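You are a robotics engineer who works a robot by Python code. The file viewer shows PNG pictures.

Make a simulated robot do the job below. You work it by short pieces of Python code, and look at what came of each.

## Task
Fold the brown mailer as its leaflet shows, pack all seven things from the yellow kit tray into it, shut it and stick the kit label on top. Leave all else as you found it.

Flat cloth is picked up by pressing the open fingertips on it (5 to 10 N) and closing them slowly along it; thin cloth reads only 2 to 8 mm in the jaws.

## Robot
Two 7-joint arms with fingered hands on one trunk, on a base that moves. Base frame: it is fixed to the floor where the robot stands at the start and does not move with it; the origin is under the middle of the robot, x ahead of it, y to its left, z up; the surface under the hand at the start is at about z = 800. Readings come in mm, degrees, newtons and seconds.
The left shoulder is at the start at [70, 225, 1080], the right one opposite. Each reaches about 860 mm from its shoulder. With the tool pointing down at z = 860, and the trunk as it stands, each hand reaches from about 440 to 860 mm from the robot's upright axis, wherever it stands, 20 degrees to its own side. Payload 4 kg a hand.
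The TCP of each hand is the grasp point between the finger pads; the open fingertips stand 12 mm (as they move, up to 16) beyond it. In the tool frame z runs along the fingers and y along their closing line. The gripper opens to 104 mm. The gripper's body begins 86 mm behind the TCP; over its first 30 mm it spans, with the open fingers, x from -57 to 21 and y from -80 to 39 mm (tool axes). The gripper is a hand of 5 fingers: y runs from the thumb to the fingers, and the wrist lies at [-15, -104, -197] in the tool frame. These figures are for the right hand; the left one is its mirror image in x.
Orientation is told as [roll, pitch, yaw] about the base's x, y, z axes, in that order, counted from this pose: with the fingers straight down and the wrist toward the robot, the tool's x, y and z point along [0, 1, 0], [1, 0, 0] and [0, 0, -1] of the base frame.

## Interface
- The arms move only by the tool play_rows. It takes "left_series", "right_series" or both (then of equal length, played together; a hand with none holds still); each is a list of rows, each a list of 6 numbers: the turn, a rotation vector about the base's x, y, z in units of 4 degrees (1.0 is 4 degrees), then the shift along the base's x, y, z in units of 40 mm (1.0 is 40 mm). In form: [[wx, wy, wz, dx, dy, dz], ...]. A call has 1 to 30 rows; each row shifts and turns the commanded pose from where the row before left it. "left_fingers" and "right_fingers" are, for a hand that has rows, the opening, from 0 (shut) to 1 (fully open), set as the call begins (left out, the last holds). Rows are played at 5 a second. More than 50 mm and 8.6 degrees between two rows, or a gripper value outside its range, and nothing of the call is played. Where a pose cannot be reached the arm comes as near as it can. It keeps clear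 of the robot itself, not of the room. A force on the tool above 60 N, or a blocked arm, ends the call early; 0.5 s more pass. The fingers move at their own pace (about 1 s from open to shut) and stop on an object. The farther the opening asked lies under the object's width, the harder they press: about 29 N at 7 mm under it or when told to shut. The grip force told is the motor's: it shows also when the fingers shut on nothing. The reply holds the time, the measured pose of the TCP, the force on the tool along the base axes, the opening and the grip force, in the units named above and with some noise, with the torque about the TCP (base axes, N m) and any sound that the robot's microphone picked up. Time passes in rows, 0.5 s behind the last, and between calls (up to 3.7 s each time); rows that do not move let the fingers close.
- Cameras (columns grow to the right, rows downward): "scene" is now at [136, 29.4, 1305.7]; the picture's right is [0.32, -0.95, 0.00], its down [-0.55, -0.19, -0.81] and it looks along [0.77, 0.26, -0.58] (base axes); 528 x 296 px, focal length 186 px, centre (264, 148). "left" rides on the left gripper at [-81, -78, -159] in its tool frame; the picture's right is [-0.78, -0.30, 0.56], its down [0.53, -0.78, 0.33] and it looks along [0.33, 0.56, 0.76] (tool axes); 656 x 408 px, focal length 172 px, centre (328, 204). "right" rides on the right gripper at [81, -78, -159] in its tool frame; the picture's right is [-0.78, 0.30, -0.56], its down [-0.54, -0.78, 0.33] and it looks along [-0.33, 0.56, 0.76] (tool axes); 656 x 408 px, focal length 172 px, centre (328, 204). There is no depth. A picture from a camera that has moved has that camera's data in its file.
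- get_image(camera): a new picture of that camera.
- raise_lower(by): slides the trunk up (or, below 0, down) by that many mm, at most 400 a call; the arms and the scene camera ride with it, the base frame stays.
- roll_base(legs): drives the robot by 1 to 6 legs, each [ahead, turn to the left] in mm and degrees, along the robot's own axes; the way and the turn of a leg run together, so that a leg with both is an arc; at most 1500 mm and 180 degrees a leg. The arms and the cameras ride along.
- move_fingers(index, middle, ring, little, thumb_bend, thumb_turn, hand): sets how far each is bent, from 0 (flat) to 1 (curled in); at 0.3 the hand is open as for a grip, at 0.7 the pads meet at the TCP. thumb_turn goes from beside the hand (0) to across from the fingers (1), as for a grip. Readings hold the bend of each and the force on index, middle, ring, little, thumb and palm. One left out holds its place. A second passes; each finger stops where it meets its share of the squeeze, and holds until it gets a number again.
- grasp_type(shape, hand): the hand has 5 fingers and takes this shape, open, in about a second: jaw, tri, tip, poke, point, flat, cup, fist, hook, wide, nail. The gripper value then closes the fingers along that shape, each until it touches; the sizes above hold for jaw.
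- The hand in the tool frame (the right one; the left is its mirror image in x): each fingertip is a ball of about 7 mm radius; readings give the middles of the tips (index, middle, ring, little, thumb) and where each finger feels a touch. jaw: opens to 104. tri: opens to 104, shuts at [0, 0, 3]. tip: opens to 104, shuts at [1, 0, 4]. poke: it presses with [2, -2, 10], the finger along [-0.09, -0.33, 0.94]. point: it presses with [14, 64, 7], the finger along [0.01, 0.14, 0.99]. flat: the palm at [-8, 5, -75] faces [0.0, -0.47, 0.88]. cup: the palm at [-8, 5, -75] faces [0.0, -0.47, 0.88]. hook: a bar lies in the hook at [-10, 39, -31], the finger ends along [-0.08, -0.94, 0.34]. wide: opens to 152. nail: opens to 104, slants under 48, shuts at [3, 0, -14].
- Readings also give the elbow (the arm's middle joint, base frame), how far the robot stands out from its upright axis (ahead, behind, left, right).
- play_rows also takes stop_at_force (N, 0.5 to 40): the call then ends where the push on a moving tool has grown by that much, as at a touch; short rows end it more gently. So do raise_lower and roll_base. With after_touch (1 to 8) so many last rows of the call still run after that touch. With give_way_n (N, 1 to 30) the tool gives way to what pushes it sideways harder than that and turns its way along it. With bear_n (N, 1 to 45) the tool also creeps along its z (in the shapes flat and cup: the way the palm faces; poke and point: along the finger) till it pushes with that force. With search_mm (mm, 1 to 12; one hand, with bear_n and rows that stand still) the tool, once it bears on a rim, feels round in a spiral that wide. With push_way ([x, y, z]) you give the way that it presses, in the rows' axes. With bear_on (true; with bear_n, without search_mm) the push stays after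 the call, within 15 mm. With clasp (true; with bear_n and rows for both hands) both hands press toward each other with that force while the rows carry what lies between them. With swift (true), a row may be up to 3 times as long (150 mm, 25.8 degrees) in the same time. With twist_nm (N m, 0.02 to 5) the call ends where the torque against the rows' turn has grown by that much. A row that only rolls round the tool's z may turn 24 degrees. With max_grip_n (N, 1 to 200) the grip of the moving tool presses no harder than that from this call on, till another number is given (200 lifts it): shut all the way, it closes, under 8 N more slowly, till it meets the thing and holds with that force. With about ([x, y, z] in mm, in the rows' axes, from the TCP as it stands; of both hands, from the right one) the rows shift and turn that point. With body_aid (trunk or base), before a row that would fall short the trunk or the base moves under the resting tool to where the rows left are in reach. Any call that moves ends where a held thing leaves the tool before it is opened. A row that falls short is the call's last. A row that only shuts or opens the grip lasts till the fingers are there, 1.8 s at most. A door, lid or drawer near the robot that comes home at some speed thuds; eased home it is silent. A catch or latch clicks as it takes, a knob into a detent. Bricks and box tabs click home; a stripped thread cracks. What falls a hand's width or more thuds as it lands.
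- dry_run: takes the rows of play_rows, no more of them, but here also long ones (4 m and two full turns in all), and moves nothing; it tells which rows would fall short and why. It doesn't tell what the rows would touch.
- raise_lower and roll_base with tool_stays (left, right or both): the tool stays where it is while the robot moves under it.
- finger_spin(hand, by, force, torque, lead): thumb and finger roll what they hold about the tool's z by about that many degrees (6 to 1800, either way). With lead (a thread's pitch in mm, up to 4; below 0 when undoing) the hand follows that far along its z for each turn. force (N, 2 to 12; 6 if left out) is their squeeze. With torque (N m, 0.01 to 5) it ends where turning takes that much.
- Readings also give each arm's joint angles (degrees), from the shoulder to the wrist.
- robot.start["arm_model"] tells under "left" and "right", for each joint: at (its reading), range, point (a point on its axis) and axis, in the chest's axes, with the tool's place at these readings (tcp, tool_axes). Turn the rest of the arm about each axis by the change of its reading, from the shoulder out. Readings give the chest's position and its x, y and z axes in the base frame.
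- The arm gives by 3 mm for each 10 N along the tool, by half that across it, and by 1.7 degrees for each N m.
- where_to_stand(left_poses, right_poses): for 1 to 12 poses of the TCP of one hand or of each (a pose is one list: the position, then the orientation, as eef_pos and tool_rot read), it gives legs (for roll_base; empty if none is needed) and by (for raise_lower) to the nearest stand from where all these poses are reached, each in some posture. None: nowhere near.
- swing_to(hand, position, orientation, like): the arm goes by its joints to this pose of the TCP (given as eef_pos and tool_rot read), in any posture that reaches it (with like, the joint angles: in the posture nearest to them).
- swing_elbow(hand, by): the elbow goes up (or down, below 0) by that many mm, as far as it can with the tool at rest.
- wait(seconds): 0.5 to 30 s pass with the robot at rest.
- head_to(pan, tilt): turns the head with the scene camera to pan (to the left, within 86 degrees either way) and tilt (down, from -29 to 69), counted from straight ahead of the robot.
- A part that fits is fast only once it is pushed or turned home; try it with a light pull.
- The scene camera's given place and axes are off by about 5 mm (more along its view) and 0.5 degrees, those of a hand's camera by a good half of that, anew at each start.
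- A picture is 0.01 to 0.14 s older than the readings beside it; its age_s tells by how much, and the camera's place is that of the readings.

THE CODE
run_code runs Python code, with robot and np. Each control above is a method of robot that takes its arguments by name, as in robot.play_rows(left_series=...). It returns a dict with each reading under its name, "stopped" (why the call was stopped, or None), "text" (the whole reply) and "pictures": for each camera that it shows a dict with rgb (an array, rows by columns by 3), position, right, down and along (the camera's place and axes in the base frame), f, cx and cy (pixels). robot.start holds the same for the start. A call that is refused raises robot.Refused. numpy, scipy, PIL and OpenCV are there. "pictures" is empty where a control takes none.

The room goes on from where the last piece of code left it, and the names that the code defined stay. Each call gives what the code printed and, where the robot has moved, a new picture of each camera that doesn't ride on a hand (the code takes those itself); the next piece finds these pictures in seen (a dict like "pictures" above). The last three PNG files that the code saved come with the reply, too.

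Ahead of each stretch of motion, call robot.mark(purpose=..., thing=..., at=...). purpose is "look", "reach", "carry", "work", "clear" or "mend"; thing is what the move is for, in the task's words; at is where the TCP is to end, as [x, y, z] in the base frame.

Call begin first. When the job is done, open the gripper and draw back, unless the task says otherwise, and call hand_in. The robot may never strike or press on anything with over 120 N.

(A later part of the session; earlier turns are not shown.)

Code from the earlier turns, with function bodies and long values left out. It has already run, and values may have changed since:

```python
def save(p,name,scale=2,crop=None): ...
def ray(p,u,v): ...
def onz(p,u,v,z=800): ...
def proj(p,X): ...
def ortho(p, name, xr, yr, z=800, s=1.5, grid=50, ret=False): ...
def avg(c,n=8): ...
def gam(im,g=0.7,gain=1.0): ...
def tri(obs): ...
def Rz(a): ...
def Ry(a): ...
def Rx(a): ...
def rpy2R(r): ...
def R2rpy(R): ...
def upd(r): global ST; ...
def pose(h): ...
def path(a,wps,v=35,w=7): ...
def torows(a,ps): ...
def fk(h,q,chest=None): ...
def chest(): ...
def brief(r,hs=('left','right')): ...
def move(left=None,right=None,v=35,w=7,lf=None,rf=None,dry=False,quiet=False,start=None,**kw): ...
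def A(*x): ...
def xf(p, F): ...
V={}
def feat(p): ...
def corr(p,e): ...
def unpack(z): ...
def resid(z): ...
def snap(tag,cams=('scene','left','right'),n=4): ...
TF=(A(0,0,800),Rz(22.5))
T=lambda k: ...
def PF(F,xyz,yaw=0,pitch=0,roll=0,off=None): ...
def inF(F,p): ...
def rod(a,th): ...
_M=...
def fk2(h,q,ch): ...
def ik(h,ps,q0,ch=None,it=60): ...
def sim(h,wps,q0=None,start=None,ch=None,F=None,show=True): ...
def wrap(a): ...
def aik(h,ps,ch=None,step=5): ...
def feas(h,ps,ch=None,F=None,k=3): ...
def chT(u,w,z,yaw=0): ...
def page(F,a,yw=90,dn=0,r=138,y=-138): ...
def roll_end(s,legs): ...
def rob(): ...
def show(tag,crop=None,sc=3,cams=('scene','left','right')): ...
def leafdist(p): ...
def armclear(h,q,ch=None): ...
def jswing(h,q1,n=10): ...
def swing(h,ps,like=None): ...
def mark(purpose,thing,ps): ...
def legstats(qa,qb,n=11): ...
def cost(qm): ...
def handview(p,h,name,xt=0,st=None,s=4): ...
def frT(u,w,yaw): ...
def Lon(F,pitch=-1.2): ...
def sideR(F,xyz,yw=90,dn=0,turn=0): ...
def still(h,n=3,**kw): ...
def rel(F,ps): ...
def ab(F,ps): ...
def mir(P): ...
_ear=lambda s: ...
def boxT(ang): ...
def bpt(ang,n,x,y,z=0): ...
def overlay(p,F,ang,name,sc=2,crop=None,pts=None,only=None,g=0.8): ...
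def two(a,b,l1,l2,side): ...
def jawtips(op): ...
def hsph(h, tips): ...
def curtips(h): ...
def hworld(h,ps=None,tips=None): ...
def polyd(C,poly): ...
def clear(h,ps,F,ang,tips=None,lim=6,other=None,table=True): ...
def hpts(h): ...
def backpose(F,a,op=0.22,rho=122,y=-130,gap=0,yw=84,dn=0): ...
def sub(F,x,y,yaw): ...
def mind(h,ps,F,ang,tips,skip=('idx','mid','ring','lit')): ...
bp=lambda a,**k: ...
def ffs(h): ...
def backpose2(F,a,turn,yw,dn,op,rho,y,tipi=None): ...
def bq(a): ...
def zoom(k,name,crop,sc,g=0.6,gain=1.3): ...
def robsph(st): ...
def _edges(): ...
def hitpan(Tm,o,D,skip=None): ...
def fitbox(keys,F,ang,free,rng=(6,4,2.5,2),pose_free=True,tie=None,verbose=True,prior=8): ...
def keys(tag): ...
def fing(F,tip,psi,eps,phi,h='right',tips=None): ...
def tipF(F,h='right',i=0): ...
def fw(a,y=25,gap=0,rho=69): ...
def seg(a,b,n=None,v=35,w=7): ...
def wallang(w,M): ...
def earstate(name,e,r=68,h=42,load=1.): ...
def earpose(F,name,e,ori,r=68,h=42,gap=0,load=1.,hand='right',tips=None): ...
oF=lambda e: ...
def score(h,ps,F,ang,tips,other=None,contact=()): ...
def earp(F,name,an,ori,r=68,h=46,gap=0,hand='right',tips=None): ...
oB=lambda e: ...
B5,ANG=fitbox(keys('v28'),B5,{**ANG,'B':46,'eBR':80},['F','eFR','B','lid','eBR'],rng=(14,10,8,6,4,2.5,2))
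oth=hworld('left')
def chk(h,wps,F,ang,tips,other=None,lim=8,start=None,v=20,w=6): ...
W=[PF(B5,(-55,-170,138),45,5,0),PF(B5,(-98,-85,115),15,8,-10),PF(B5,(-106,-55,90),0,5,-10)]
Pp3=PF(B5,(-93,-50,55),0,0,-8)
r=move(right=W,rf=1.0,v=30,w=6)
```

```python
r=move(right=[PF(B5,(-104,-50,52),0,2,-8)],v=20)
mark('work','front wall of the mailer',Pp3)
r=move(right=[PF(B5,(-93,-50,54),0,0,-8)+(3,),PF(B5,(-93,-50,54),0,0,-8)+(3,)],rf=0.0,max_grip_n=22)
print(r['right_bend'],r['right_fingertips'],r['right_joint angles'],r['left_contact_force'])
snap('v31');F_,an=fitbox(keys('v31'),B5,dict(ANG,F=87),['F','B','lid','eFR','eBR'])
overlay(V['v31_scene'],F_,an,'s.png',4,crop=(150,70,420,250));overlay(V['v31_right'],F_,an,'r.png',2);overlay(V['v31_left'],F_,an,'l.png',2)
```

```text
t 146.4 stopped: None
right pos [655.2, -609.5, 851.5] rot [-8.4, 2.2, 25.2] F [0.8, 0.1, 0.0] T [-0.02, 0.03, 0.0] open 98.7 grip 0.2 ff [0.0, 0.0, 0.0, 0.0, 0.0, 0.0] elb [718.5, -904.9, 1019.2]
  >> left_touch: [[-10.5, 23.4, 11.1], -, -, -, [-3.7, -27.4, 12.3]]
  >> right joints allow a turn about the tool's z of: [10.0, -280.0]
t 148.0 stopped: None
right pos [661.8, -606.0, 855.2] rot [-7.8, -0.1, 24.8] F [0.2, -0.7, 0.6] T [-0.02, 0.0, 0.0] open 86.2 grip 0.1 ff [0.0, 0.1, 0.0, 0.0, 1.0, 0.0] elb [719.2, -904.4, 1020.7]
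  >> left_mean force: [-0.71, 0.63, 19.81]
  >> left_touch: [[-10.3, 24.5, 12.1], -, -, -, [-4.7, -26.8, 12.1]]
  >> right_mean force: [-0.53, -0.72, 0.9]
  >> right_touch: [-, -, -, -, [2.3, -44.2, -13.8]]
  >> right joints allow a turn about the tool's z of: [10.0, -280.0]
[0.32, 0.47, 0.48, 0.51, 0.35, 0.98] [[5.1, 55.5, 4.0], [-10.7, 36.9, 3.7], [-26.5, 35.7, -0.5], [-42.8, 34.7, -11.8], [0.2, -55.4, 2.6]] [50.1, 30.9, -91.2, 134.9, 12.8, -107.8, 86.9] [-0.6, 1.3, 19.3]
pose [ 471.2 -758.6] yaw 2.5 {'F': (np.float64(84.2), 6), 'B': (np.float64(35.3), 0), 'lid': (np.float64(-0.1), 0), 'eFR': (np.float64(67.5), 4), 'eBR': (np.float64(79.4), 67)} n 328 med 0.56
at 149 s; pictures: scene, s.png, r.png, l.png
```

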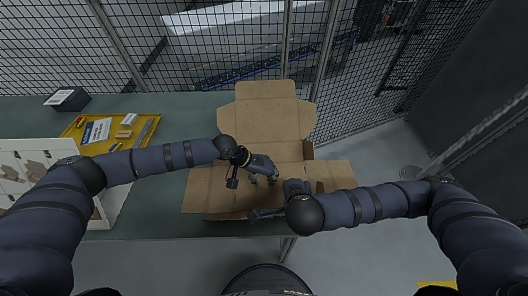

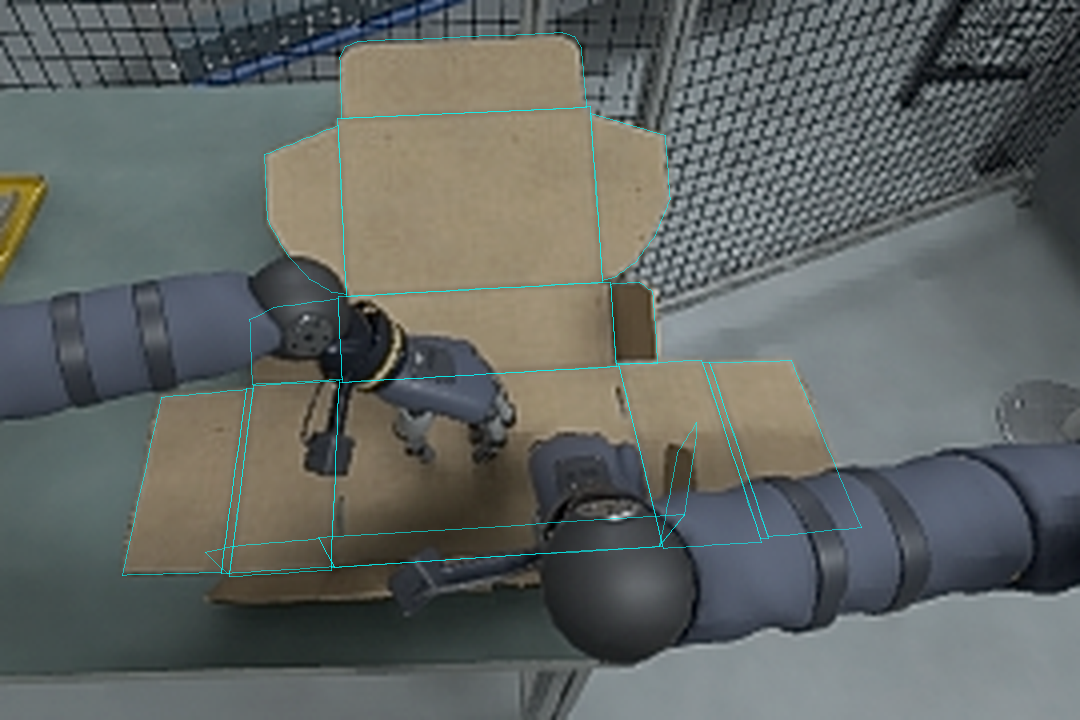

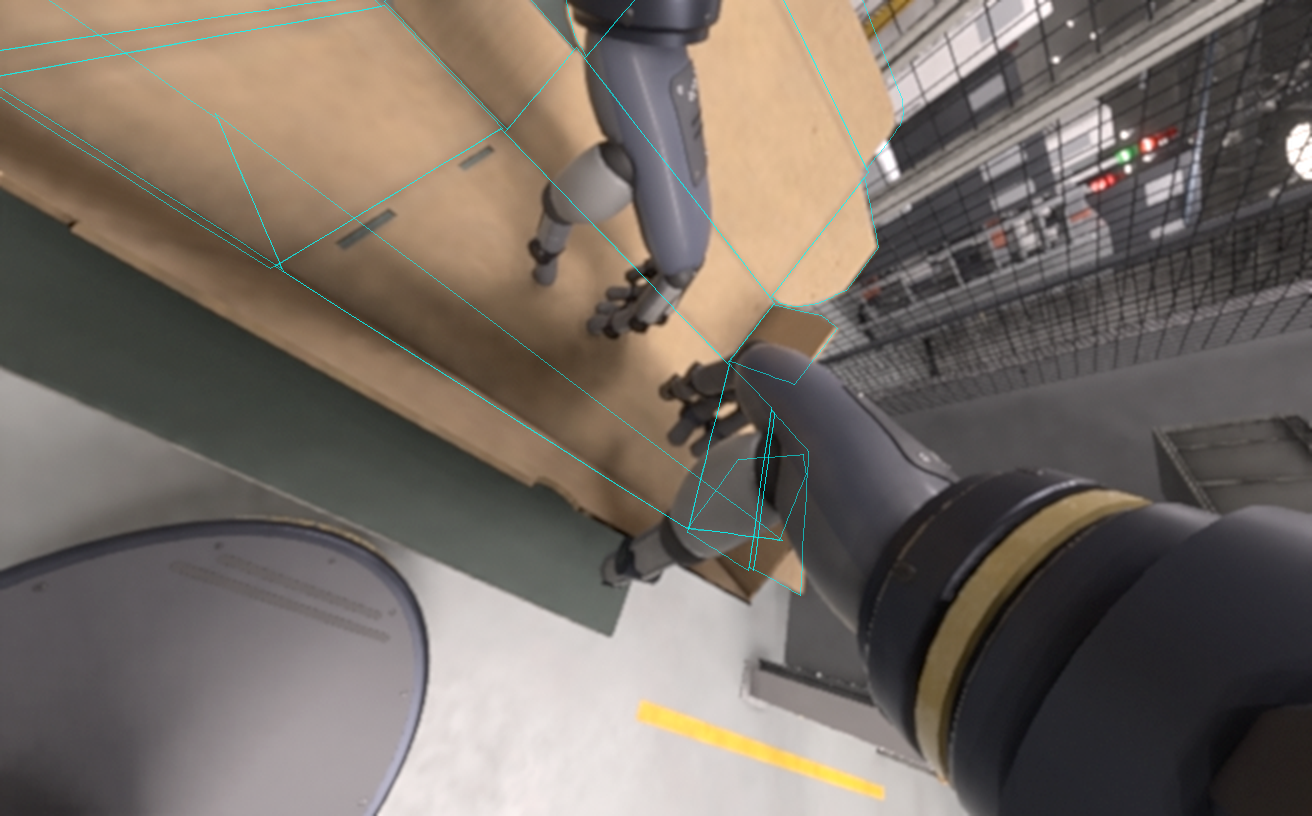

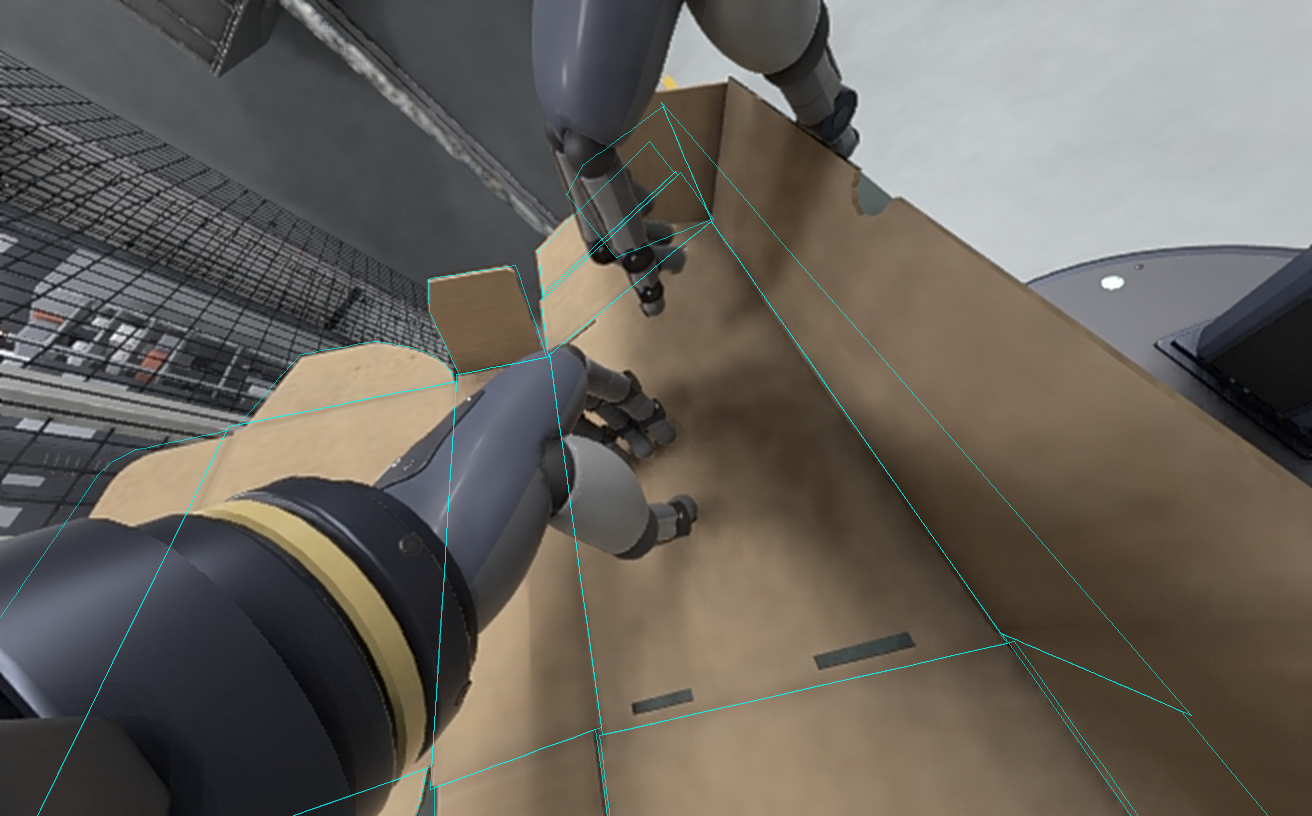

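```python
r=still('right',3)
print(r['right_bend'],r['right_fingertips'],r['right_joint angles'],r['left_contact_force'])
```

```text
t 151.7 stopped: None
right pos [661.7, -606.1, 854.9] rot [-7.8, -0.1, 24.8] F [-0.2, -0.4, -0.4] T [-0.02, -0.01, -0.03] open 24.4 grip 16.4 ff [0.0, 1.9, 0.0, 0.1, 2.9, 0.0] elb [716.5, -905.1, 1020.9]
  >> left_mean force: [-0.36, 0.95, 19.83]
  >> left_touch: [[-10.2, 23.9, 13.0], -, -, -, [-3.3, -26.9, 12.1]]
  >> right_mean force: [-0.76, -0.68, 0.27]
  >> right_touch: [-, [-9.6, -11.5, 3.4], -, -, [0.9, -14.2, -0.4]]
  >> right joints allow a turn about the tool's z of: [10.0, -280.0]
[0.52, 0.73, 0.66, 0.66, 0.57, 1.0] [[6.3, 30.1, 3.2], [-9.6, -4.5, 2.4], [-26.7, 13.5, 0.2], [-42.4, 14.9, -12.0], [1.6, -19.1, 2.0]] [50.1, 30.9, -91.3, 134.9, 12.7, -107.9, 87.0] [0.6, 0.4, 19.4]
at 152 s; pictures: scene
```

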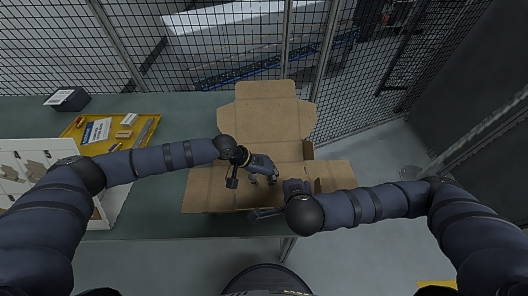

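```python
r=still('right',5)
print(r['right_bend'],r['right_fingertips'],r['left_contact_force'])
snap('v32');F_,an=fitbox(keys('v32'),B5,dict(ANG,F=80),['F','B','lid','eFR','eBR'])
overlay(V['v32_scene'],F_,an,'s.png',4,crop=(150,70,420,250));overlay(V['v32_right'],F_,an,'r.png',2);overlay(V['v32_left'],F_,an,'l.png',2)
```

```text
t 153.8 stopped: None
right pos [662.6, -604.6, 855.4] rot [-7.9, -0.1, 25.0] F [-2.2, 1.2, 3.0] T [-0.03, 0.01, 0.1] open 10.4 grip 22.3 ff [0.0, 11.2, 0.3, 0.1, 12.0, 0.0] elb [716.4, -906.9, 1021.6]
  >> left_mean force: [-0.26, 0.49, 19.59]
  >> left_touch: [[-9.5, 23.7, 12.2], -, -, -, [-3.4, -26.0, 11.4]]
  >> right_mean force: [-1.11, -0.1, 2.19]
  >> right_touch: [-, [-10.8, -5.6, 3.6], -, -, [-0.1, -10.1, 0.4]]
  >> right joints allow a turn about the tool's z of: [10.0, -280.0]
[0.7, 0.72, 0.72, 0.72, 0.62, 1.0] [[5.9, 10.5, 0.9], [-10.9, -2.2, 2.7], [-27.3, -0.5, 1.0], [-43.4, 1.7, -11.6], [0.6, -14.6, 0.6]] [0.9, 1.5, 19.0]
pose [ 471.4 -759. ] yaw 2.6 {'F': (np.float64(77.7), 51), 'B': (np.float64(35.5), 0), 'lid': (np.float64(-0.8), 0), 'eFR': (np.float64(82.5), 23), 'eBR': (np.float64(79.5), 69)} n 458 med 0.54
at 154 s; pictures: scene, s.png, r.png, l.png
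```

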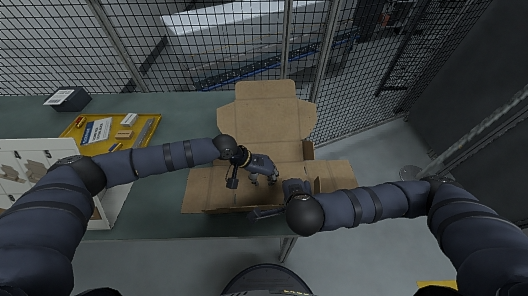

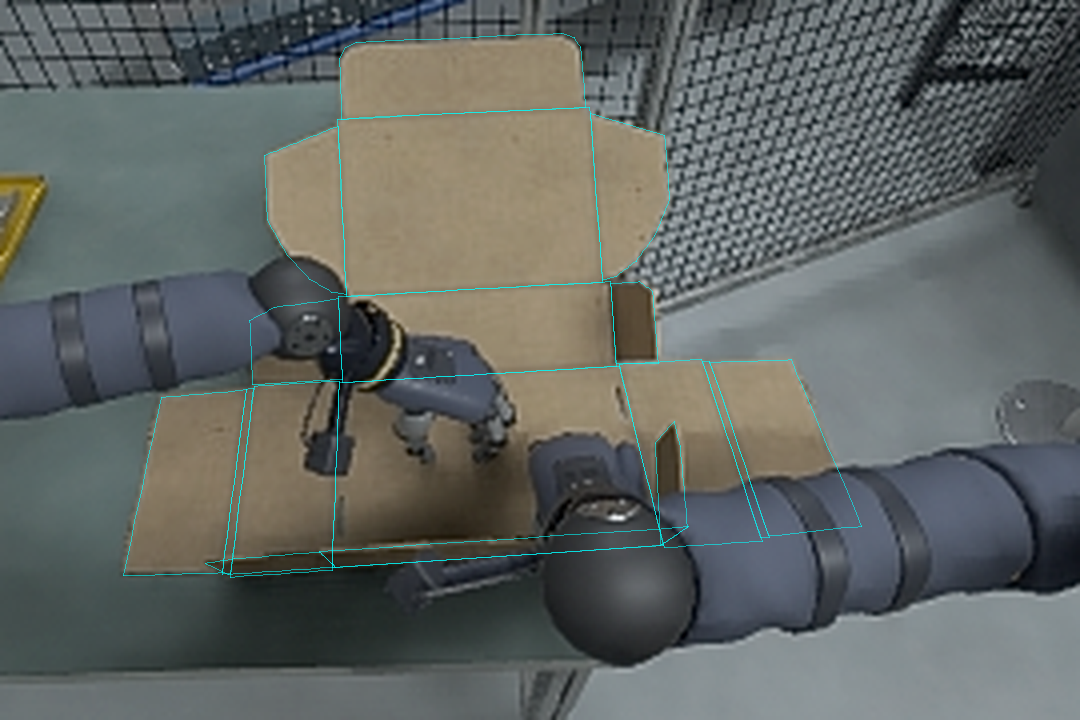

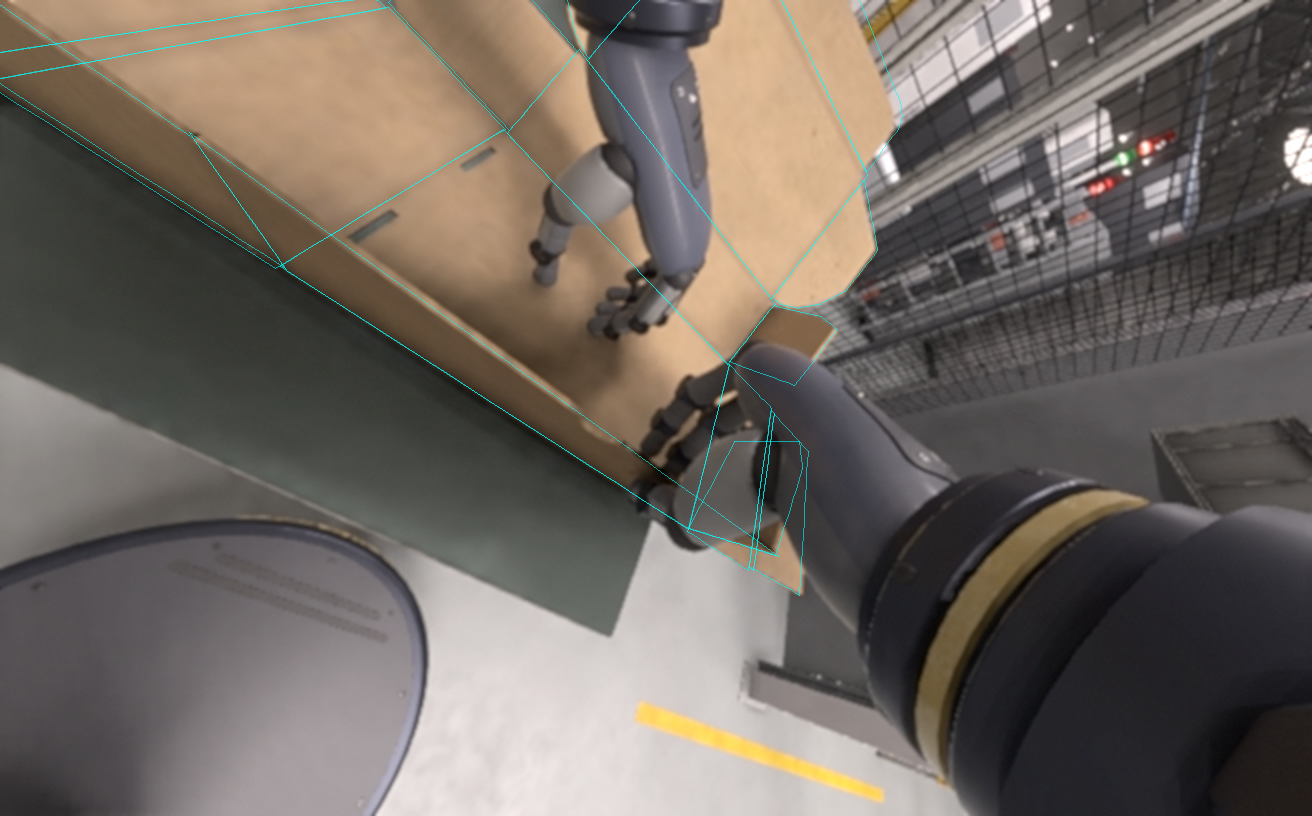

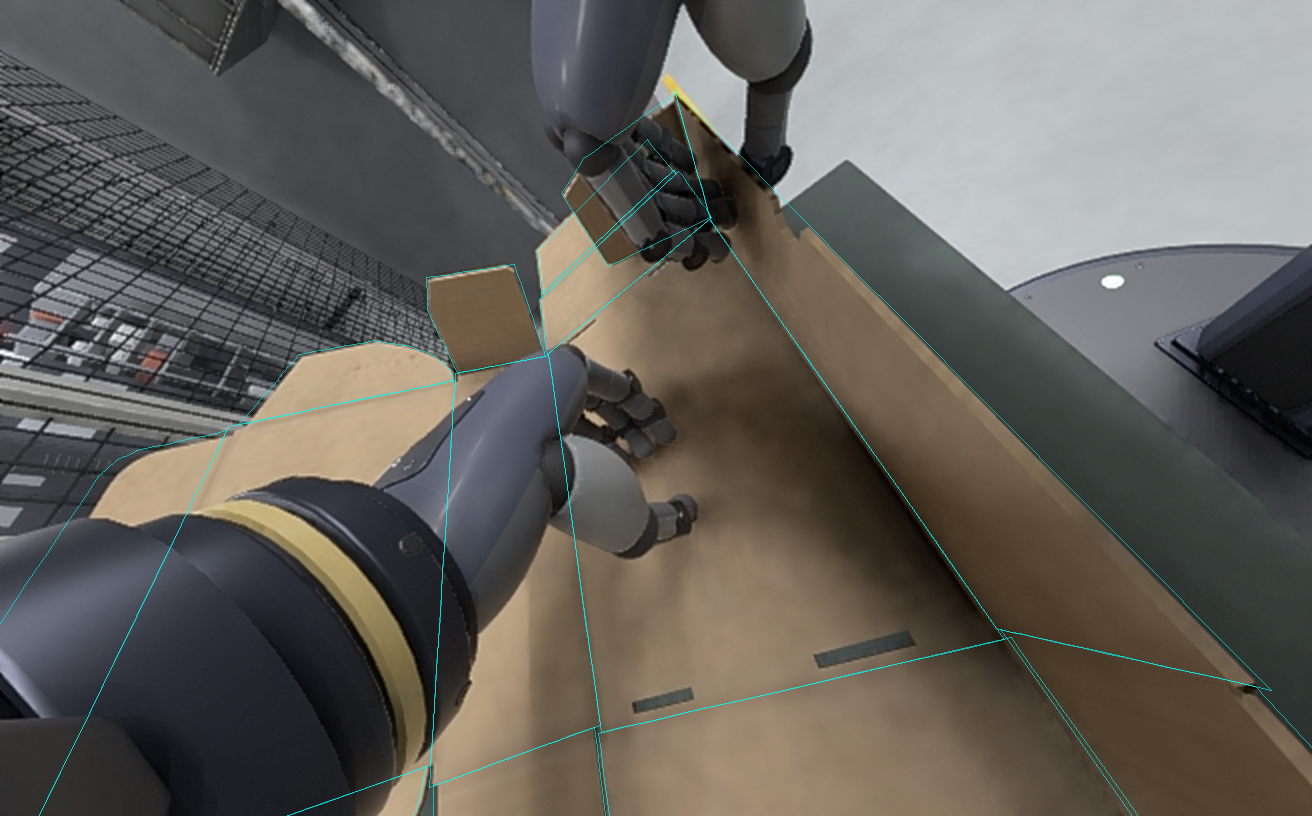

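```python
B6=F_
r=upd(robot.move_fingers(index=0.82,hand='right'));brief(r,('right',));print(r['right_bend'],r['right_fingertips'])
p,R=pose('right')
r=move(right=[(p+B6[1]@A(7,0,0),R,2),(p+B6[1]@A(7,0,0),R,4)],bear_n=10,bear_on=True,push_way=[0,0,-1])
print(r['right_bend'],r['right_fingertips'],r['left_contact_force'],r.get('left_still pressing with'))
snap('v33');F_,an=fitbox(keys('v33'),B6,dict(ANG,F=85),['F','eFR','eBR'])
overlay(V['v33_scene'],F_,an,'s.png',4,crop=(150,70,420,250));overlay(V['v33_left'],F_,an,'l.png',2)
```

```text
t 155.1 stopped: None
right pos [662.6, -604.5, 855.1] rot [-7.9, 0.1, 24.9] F [-1.2, 1.2, 1.3] T [-0.04, -0.01, 0.09] open 0.0 grip 14.5 ff [5.1, 9.4, 0.0, 0.0, 14.7, 0.0] elb [719.2, -903.0, 1018.9]
  >> left_mean force: [0.42, 0.81, 19.31]
  >> left_touch: [[-9.0, 23.9, 12.1], -, -, -, [-4.2, -27.2, 12.4]]
  >> right_mean force: [-1.05, 0.78, 1.81]
  >> right_touch: [[5.7, -8.3, -3.4], [-12.7, -7.4, 4.2], -, -, [-0.8, -10.7, 0.3]]
[0.76, 0.73, 0.72, 0.72, 0.62, 1.0] [[5.2, -3.8, -6.0], [-11.2, -3.0, 2.9], [-26.6, -0.8, -0.4], [-43.4, 1.7, -11.6], [1.0, -16.6, 2.2]]
t 156.8 stopped: None
right pos [667.5, -602.8, 854.2] rot [-7.9, 0.2, 24.9] F [-1.8, -1.7, 9.7] T [-0.06, 0.11, 0.08] open 0.3 grip 15.1 ff [5.3, 8.7, 0.0, 0.0, 15.9, 0.0] elb [720.7, -908.5, 1021.3]
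  >> left_mean force: [1.2, 0.74, 19.5]
  >> left_touch: [[-10.1, 23.4, 11.6], -, -, -, [-4.9, -25.9, 12.2]]
  >> right_mean force: [-3.08, -2.56, 9.14]
  >> right_touch: [[5.4, -9.8, -5.9], [-11.8, -8.1, 3.1], -, -, [1.0, -12.1, 1.7]]
  >> right joints allow a turn about the tool's z of: [10.0, -270.0]
[0.77, 0.73, 0.72, 0.72, 0.62, 1.0] [[5.3, -5.9, -6.4], [-10.9, -5.5, -0.1], [-26.6, -0.8, -0.4], [-43.4, 1.7, -11.6], [-0.1, -17.2, 1.9]] [0.3, 0.7, 21.1] 20
pose [ 472.4 -759.7] yaw 2.6 {'F': (np.float64(81.8), 24), 'eFR': (np.float64(80.7), 17), 'eBR': (np.float64(79.8), 63)} n 423 med 0.86
at 157 s; pictures: scene, s.png, l.png
```

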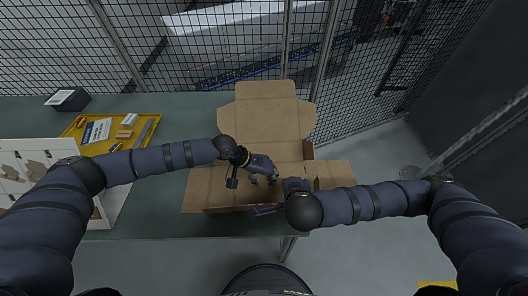

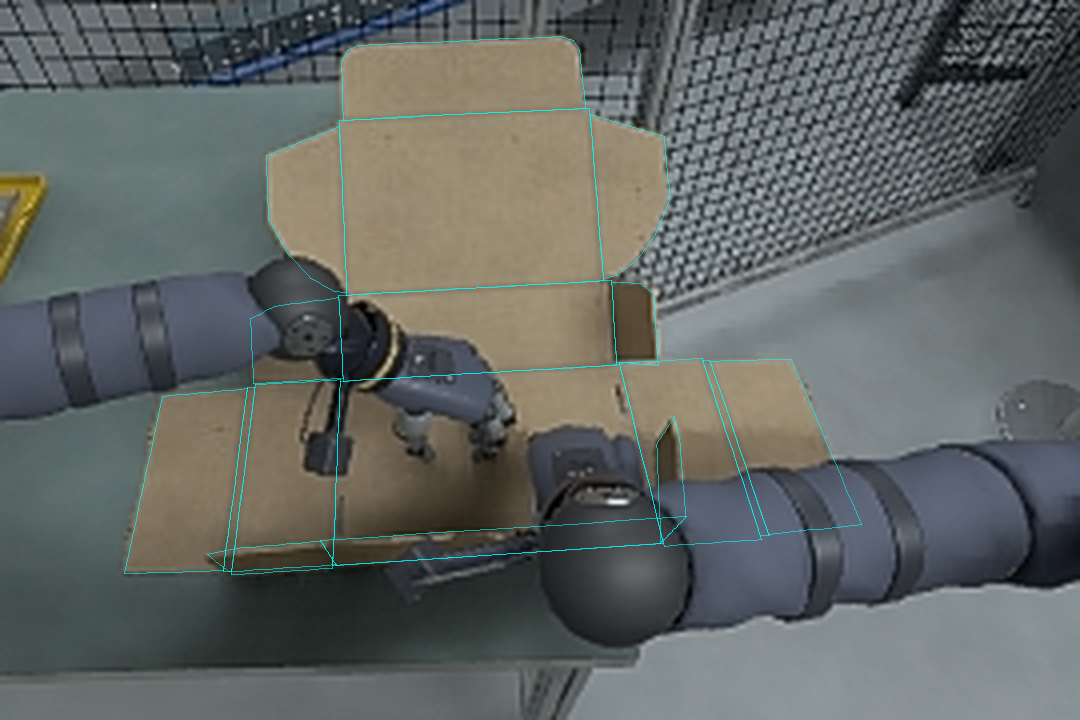

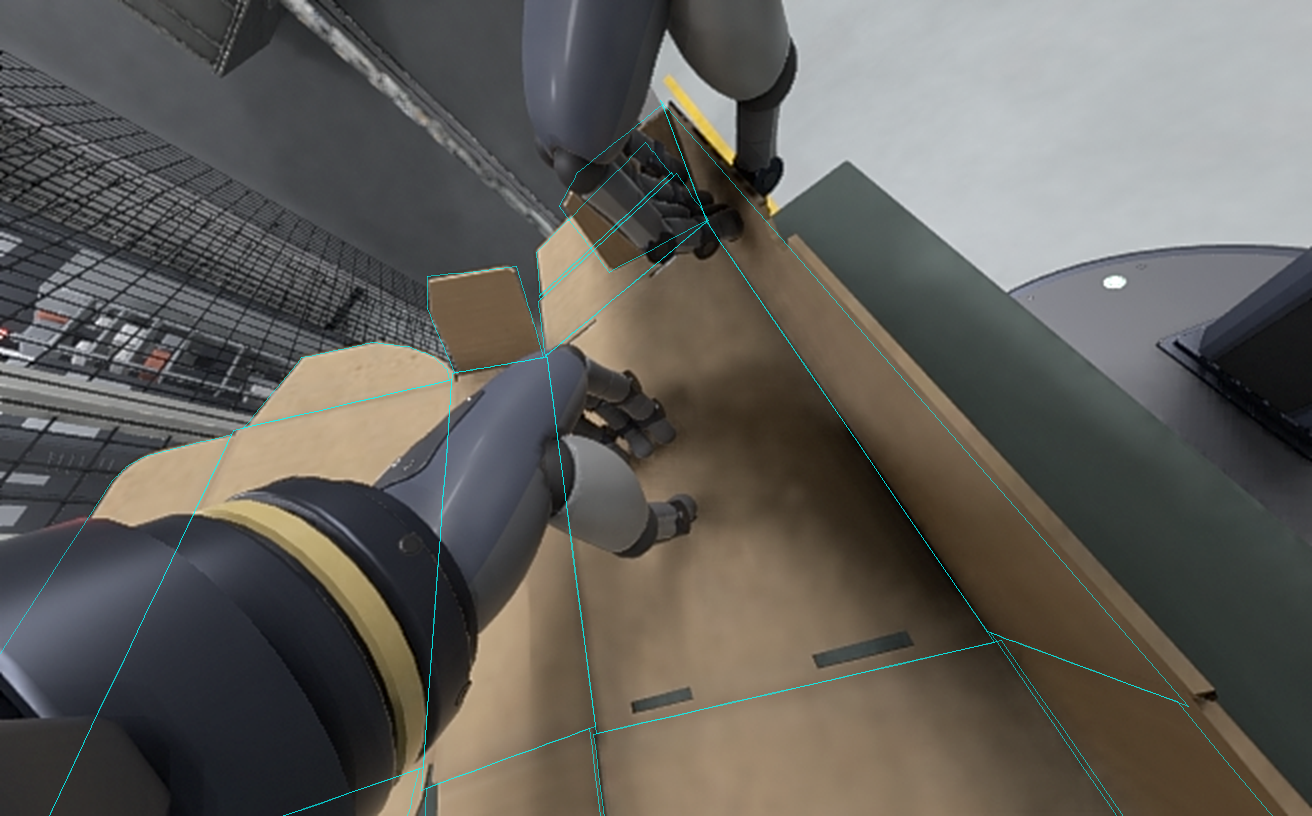

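```python
p,R=pose('right')
r=move(right=[(p+B6[1]@A(7,0,0),R,2),(p+B6[1]@A(7,0,0),R,2)],bear_n=13,bear_on=True,push_way=[0,0,-1])
print(r['right_bend'],r['right_fingertips'],r['left_contact_force'],r.get('left_still pressing with'))
print(np.round(B6[1].T@A(*r['right_mean force']),1) if 'right_mean force' in r else None, np.round(tipF(B6,'right',4),1),np.round(tipF(B6,'right',1),1))
snap('v34');F_,an=fitbox(keys('v34'),B6,dict(ANG,F=86),['F','eFR','eBR'])
overlay(V['v34_scene'],F_,an,'s.png',4,crop=(150,70,420,250));overlay(V['v34_left'],F_,an,'l.png',2)
```

```text
t 158.0 stopped: None
right pos [673.5, -600.1, 854.0] rot [-7.7, 0.2, 24.9] F [-3.3, -2.8, 11.4] T [-0.11, 0.19, 0.06] open 1.2 grip 16.5 ff [6.2, 8.0, 0.0, 0.1, 17.8, 0.1] elb [724.2, -905.4, 1022.5]
  >> left_mean force: [1.06, 0.6, 18.5]
  >> left_touch: [[-10.3, 23.1, 11.7], -, -, -, [-3.5, -27.2, 12.2]]
  >> right_mean force: [-3.21, -3.28, 12.31]
  >> right_touch: [[4.7, -10.1, -7.4], [-11.4, -9.7, 1.3], -, -, [0.0, -13.4, 2.1]]
  >> right joints allow a turn about the tool's z of: [10.0, -270.0]
[0.77, 0.74, 0.72, 0.72, 0.59, 1.0] [[5.3, -6.4, -7.8], [-10.9, -5.3, 0.6], [-26.6, -0.8, -0.4], [-43.4, 1.7, -11.6], [0.1, -18.5, 2.1]] [1.8, 0.6, 20.2] 20
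[-4.3 -1.6 12.3] [-99.6 -49.6  52. ] [-86.5 -60.3  54.9]
pose [ 472.9 -759.9] yaw 2.6 {'F': (np.float64(85.7), 51), 'eFR': (np.float64(80.8), 8), 'eBR': (np.float64(80.1), 67)} n 442 med 0.91
at 158 s; pictures: scene, s.png, l.png
```

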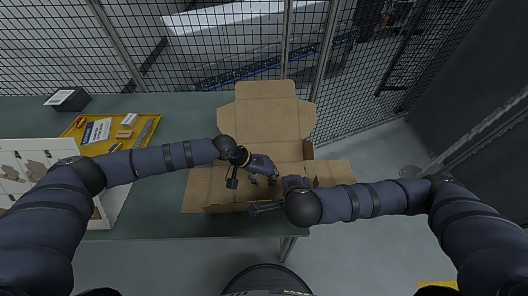

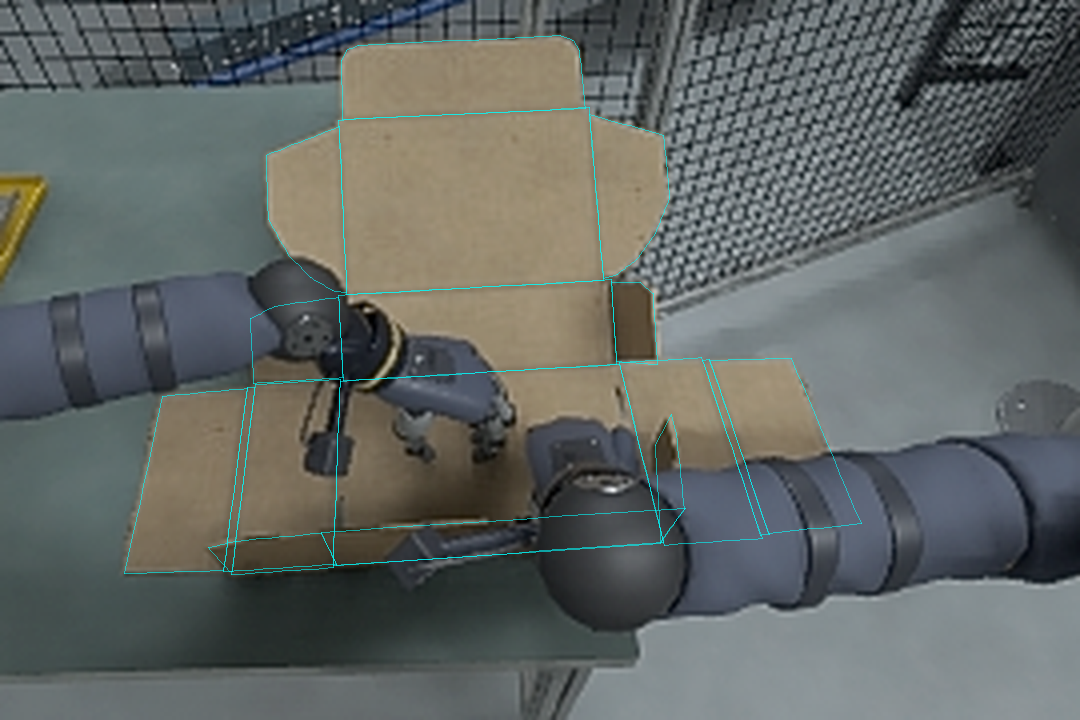

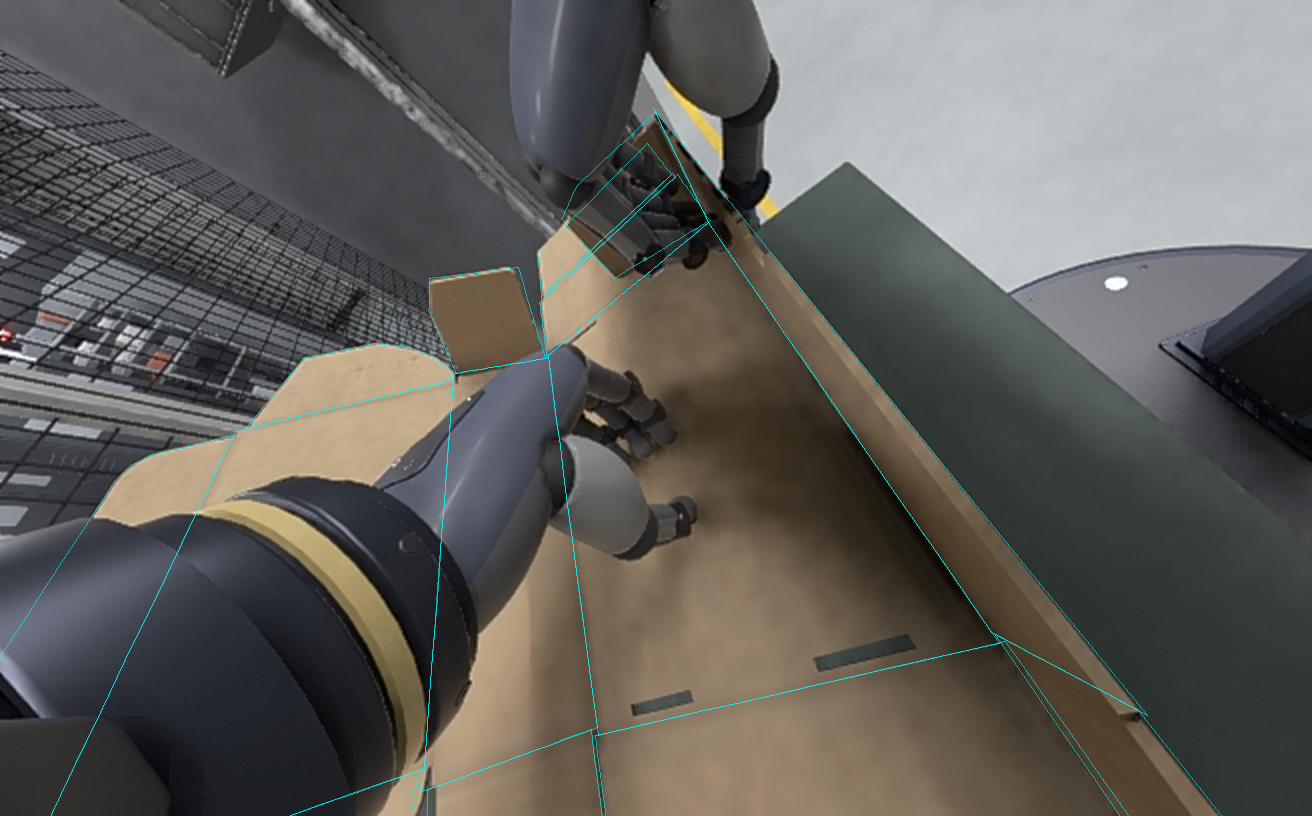

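```python
B6=sub(B5,0,0,0.15);ANG=dict(ANG,F=85,eFR=81,eBR=80,B=37.5,lid=-5)
oR=hworld('right')
JO=jawtips(1.)
def thpose(F,tip,ori,h='left',tips=JO,i=4):
    t=tips[i]*(A(1,1,1) if h=='right' else A(-1,1,1))
    return PF(F,tip,*ori,off=t)
def eartip(name,an,r=68,h=44,gap=0):
    sx=-1 if name[1]=='F' else 1;sy=1 if name[2]=='L' else -1
    return bpt(an,name,sx*(91+h),sy*(135+r),-9-gap)
print([round(earstate('eBL',e)['B']) for e in (0,30,60,90,120,145,160)])
def bestori(name,states,r,h,grid,other=oR):
    for (th,e,gap) in states:
        an=dict(ANG);an.update({name[1]:th,name:e});tip=eartip(name,an,r,h,gap);res=[]
        for o in grid:
            ps=thpose(B6,tip,o);s=score('left',ps,B6,an,JO,other,contact=(('th',name,14),))
            res.append((min(s,14),o))
        res.sort(key=lambda x:-x[0])
        good=np.array([o for s,o in res if s>res[0][0]-3])
        print(th,e,np.round(tip),'best %.0f'%res[0][0],res[0][1],'n',len(good),'rng',good.min(0),good.max(0),'mean',np.round(good.mean(0)))
grid=[(y,p,r_) for y in range(-120,-19,20) for p in range(-60,21,15) for r_ in range(-40,41,20)]
import time;t0=time.time()
bestori('eBL',[(37,0,3),(55,3,0),(70,10,0),(70,40,0),(62,75,0),(52,105,0),(42,135,0),(37,160,0)],68,48,grid);print(time.time()-t0)
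bestori('eFL',[(85,0,5),(85,40,0),(85,80,0),(85,120,0),(85,145,0),(85,162,0)],66,52,grid)
```

```text
[76, 73, 65, 55, 45, 39, 37]
37 0 [137. 203.  20.] best 8 (-40, -45, 20) n 44 rng [-120  -60  -40] [-20   0  40] mean [-85. -41.  15.]
55 3 [123. 203.  37.] best 14 (-20, 0, -40) n 1 rng [-20   0 -40] [-20   0 -40] mean [-20.   0. -40.]
70 10 [105. 204.  47.] best 14 (-60, 0, -40) n 6 rng [-60 -30 -40] [-20   0 -40] mean [-33. -10. -40.]
70 40 [ 73. 193.  59.] best 14 (-120, -60, 20) n 9 rng [-120  -60    0] [-80 -45  40] mean [-104.  -53.   11.]
62 75 [ 58. 161.  73.] best 14 (-120, -60, 0) n 48 rng [-120  -60  -40] [-20 -15  40] mean [-81. -48.   2.]
52 105 [ 67. 126.  81.] best 14 (-120, -60, 0) n 87 rng [-120  -60  -40] [-20  15  40] mean [-76. -37.   4.]
42 135 [90. 93. 74.] best 14 (-120, -60, 20) n 100 rng [-120  -60  -40] [-20  15  40] mean [-81. -29.   2.]
37 160 [110.  74.  55.] best 14 (-120, -60, 20) n 79 rng [-120  -60  -40] [-20  15  40] mean [-82. -33.   2.]
8.715051889419556
85 0 [-109.  201.   52.] best 14 (-120, -60, 20) n 81 rng [-120  -60  -40] [-20  15  40] mean [-68. -39.  12.]
85 40 [-60. 191.  56.] best 14 (-120, -60, 0) n 68 rng [-120  -60  -40] [-20 -15  40] mean [-66. -46.   3.]
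85 80 [-32. 155.  58.] best 14 (-100, -45, 40) n 75 rng [-120  -60  -40] [-20   0  40] mean [-70. -42.  -9.]
85 120 [-34. 110.  58.] best 14 (-120, -60, -20) n 72 rng [-120  -60  -40] [-20  15  40] mean [-71. -34. -17.]
85 145 [-50.  86.  57.] best 14 (-120, -60, -20) n 40 rng [-120  -60  -40] [-20  15  20] mean [-59. -32. -22.]
85 162 [-67.  75.  55.] best 14 (-60, -60, -40) n 25 rng [-120  -60  -40] [-20   0   0] mean [-55. -31. -30.]
at 158 s; pictures: none, as the robot has not moved
```

```python
for o in [(-95,-50,10),(-90,-55,25),(-105,-55,0),(-80,-55,0)]:
    print('ORI',o)
    for (th,e,gap,r_,h_) in [(37,0,4,72,50),(55,3,0,72,46),(70,10,0,72,44),(72,40,0,70,44),(62,75,0,68,46),(52,105,0,68,48),(37,160,0,68,48)]:
        an=dict(ANG,B=th,eBL=e);ps=thpose(B6,eartip('eBL',an,r_,h_,gap),o)
        sol_,L_=aik('left',ps)
        sol_=[x for x in sol_ if x[1][1]<90]
        b=max(sol_,key=lambda x:min(x[0],25)+min(armclear('left',x[1])[0],40)) if sol_ else None
        print('  ',th,e,clear('left',ps,B6,an,JO,lim=10,other=oR),'| L %.0f'%L_,None if b is None else (round(b[0]),np.round(b[1]),'leaf %.0f'%armclear('left',b[1])[0],np.round(inF(TF,b[3]))))
```

```text
ORI (-95, -50, 10)
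   37 0 th/eBL:-9 | L 590 (25, array([  32.,   19.,   -6.,   53.,  107.,  -90., -101.]), 'leaf 85', array([ 589., -365.,  114.]))
   55 3 th/eBL:-9 | L 568 (26, array([ 28.,  20.,  -4.,  62., 107., -89., -96.]), 'leaf 81', array([ 572., -365.,  129.]))
   70 10 th/eBL:-9 lit/dL:7 thP/eBL:8 | L 548 (26, array([ 24.,  20.,  -2.,  70., 107., -89., -92.]), 'leaf 78', array([ 553., -366.,  137.]))
   72 40 th/eBL:-1 | L 511 (28, array([ 17.,  19.,   0.,  82., 106., -87., -87.]), 'leaf 86', array([ 520., -380.,  148.]))
   62 75 th/eBL:0 | L 487 (27, array([ 16.,  13.,   3.,  88.,  99., -88., -82.]), 'leaf 119', array([ 510., -414.,  165.]))
   52 105 th/eBL:1 | L 487 (26, array([ 18.,   6.,   4.,  88.,  92., -89., -79.]), 'leaf 155', array([ 521., -449.,  174.]))
   37 160 th/eBL:0 | L 536 (27, array([ 25.,   4.,  -3.,  74.,  92., -82., -87.]), 'leaf 190', array([ 567., -499.,  149.]))
ORI (-90, -55, 25)
   37 0 th/eBL:-8 | L 547 (37, array([  18.,   14.,    6.,   70.,  106.,  -77., -105.]), 'leaf 92', array([ 523., -371.,   91.]))
   55 3 th/eBL:-6 | L 525 (37, array([  15.,   14.,    8.,   77.,  105.,  -77., -101.]), 'leaf 89', array([ 506., -371.,  106.]))
   70 10 th/eBL:-9 | L 506 (36, array([ 11.,  13.,   9.,  83., 104., -77., -98.]), 'leaf 86', array([ 487., -372.,  114.]))
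   72 40 th/eBL:-5 thP/eBL:10 | L 470 (34, array([  5.,  11.,  10.,  93., 102., -76., -95.]), 'leaf 93', array([ 453., -387.,  125.]))
   62 75 th/eBL:1 | L 445 (31, array([  4.,   8.,   9., 100.,  98., -73., -90.]), 'leaf 122', array([ 443., -420.,  142.]))
   52 105 th/eBL:1 | L 443 (28, array([  6.,   5.,   5., 100.,  94., -71., -88.]), 'leaf 156', array([ 455., -455.,  151.]))
   37 160 th/eBL:0 | L 492 (27, array([ 13.,   4.,  -3.,  87.,  95., -63., -95.]), 'leaf 196', array([ 501., -505.,  126.]))
ORI (-105, -55, 0)
   37 0 th/eBL:-8 | L 655 None
   55 3 th/eBL:-9 thP/eBL:10 | L 633 (14, array([ 63.,  26., -97.,  26.,   2., 101.,  60.]), 'leaf 77', array([ 640., -365.,  113.]))
   70 10 litP/dL:-4 th/eBL:-3 palm/dL:4 lit/dL:10 | L 613 (21, array([ 63.,  34., -96.,  42.,   1.,  94.,  60.]), 'leaf 50', array([ 621., -366.,  121.]))
   72 40 th/eBL:0 | L 576 (26, array([ 42.,  37., -51.,  60., -32.,  89.,  77.]), 'leaf 48', array([ 587., -381.,  132.]))
   62 75 th/eBL:0 | L 552 (27, array([ 34.,  31., -33.,  68., 133., -88., -93.]), 'leaf 77', array([ 577., -414.,  149.]))
   52 105 th/eBL:1 | L 554 (25, array([ 33.,  22., -24.,  68., 123., -90., -87.]), 'leaf 112', array([ 589., -449.,  159.]))
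   37 160 th/eBL:0 | L 603 (26, array([ 44.,  14., -33.,  47., 124., -89., -97.]), 'leaf 151', array([ 634., -499.,  133.]))
ORI (-80, -55, 0)
   37 0 th/eBL:-8 | L 588 (27, array([ 29.,  15.,   3.,  54., 104., -88., -95.]), 'leaf 90', array([ 575., -359.,   99.]))
   55 3 th/eBL:-9 | L 566 (27, array([ 25.,  15.,   5.,  63., 104., -88., -90.]), 'leaf 87', array([ 558., -359.,  113.]))
   70 10 th/eBL:-8 lit/dL:-8 litP/dL:-2 ring/dL:-1 ringP/dL:8 thP/eBL:8 | L 546 (27, array([ 21.,  15.,   7.,  70., 103., -88., -86.]), 'leaf 83', array([ 539., -360.,  121.]))
   72 40 th/eBL:0 | L 510 (28, array([ 15.,  13.,   8.,  82., 102., -87., -81.]), 'leaf 89', array([ 505., -374.,  132.]))
   62 75 th/eBL:0 | L 485 (31, array([ 13.,  10.,   7.,  89.,  99., -84., -77.]), 'leaf 117', array([ 495., -408.,  149.]))
   52 105 th/eBL:1 | L 484 (30, array([ 15.,   7.,   5.,  89.,  95., -81., -75.]), 'leaf 149', array([ 507., -443.,  159.]))
   37 160 th/eBL:0 | L 532 (28, array([ 22.,   5.,  -3.,  75.,  96., -75., -83.]), 'leaf 186', array([ 553., -493.,  133.]))
at 158 s; pictures: none, as the robot has not moved
```

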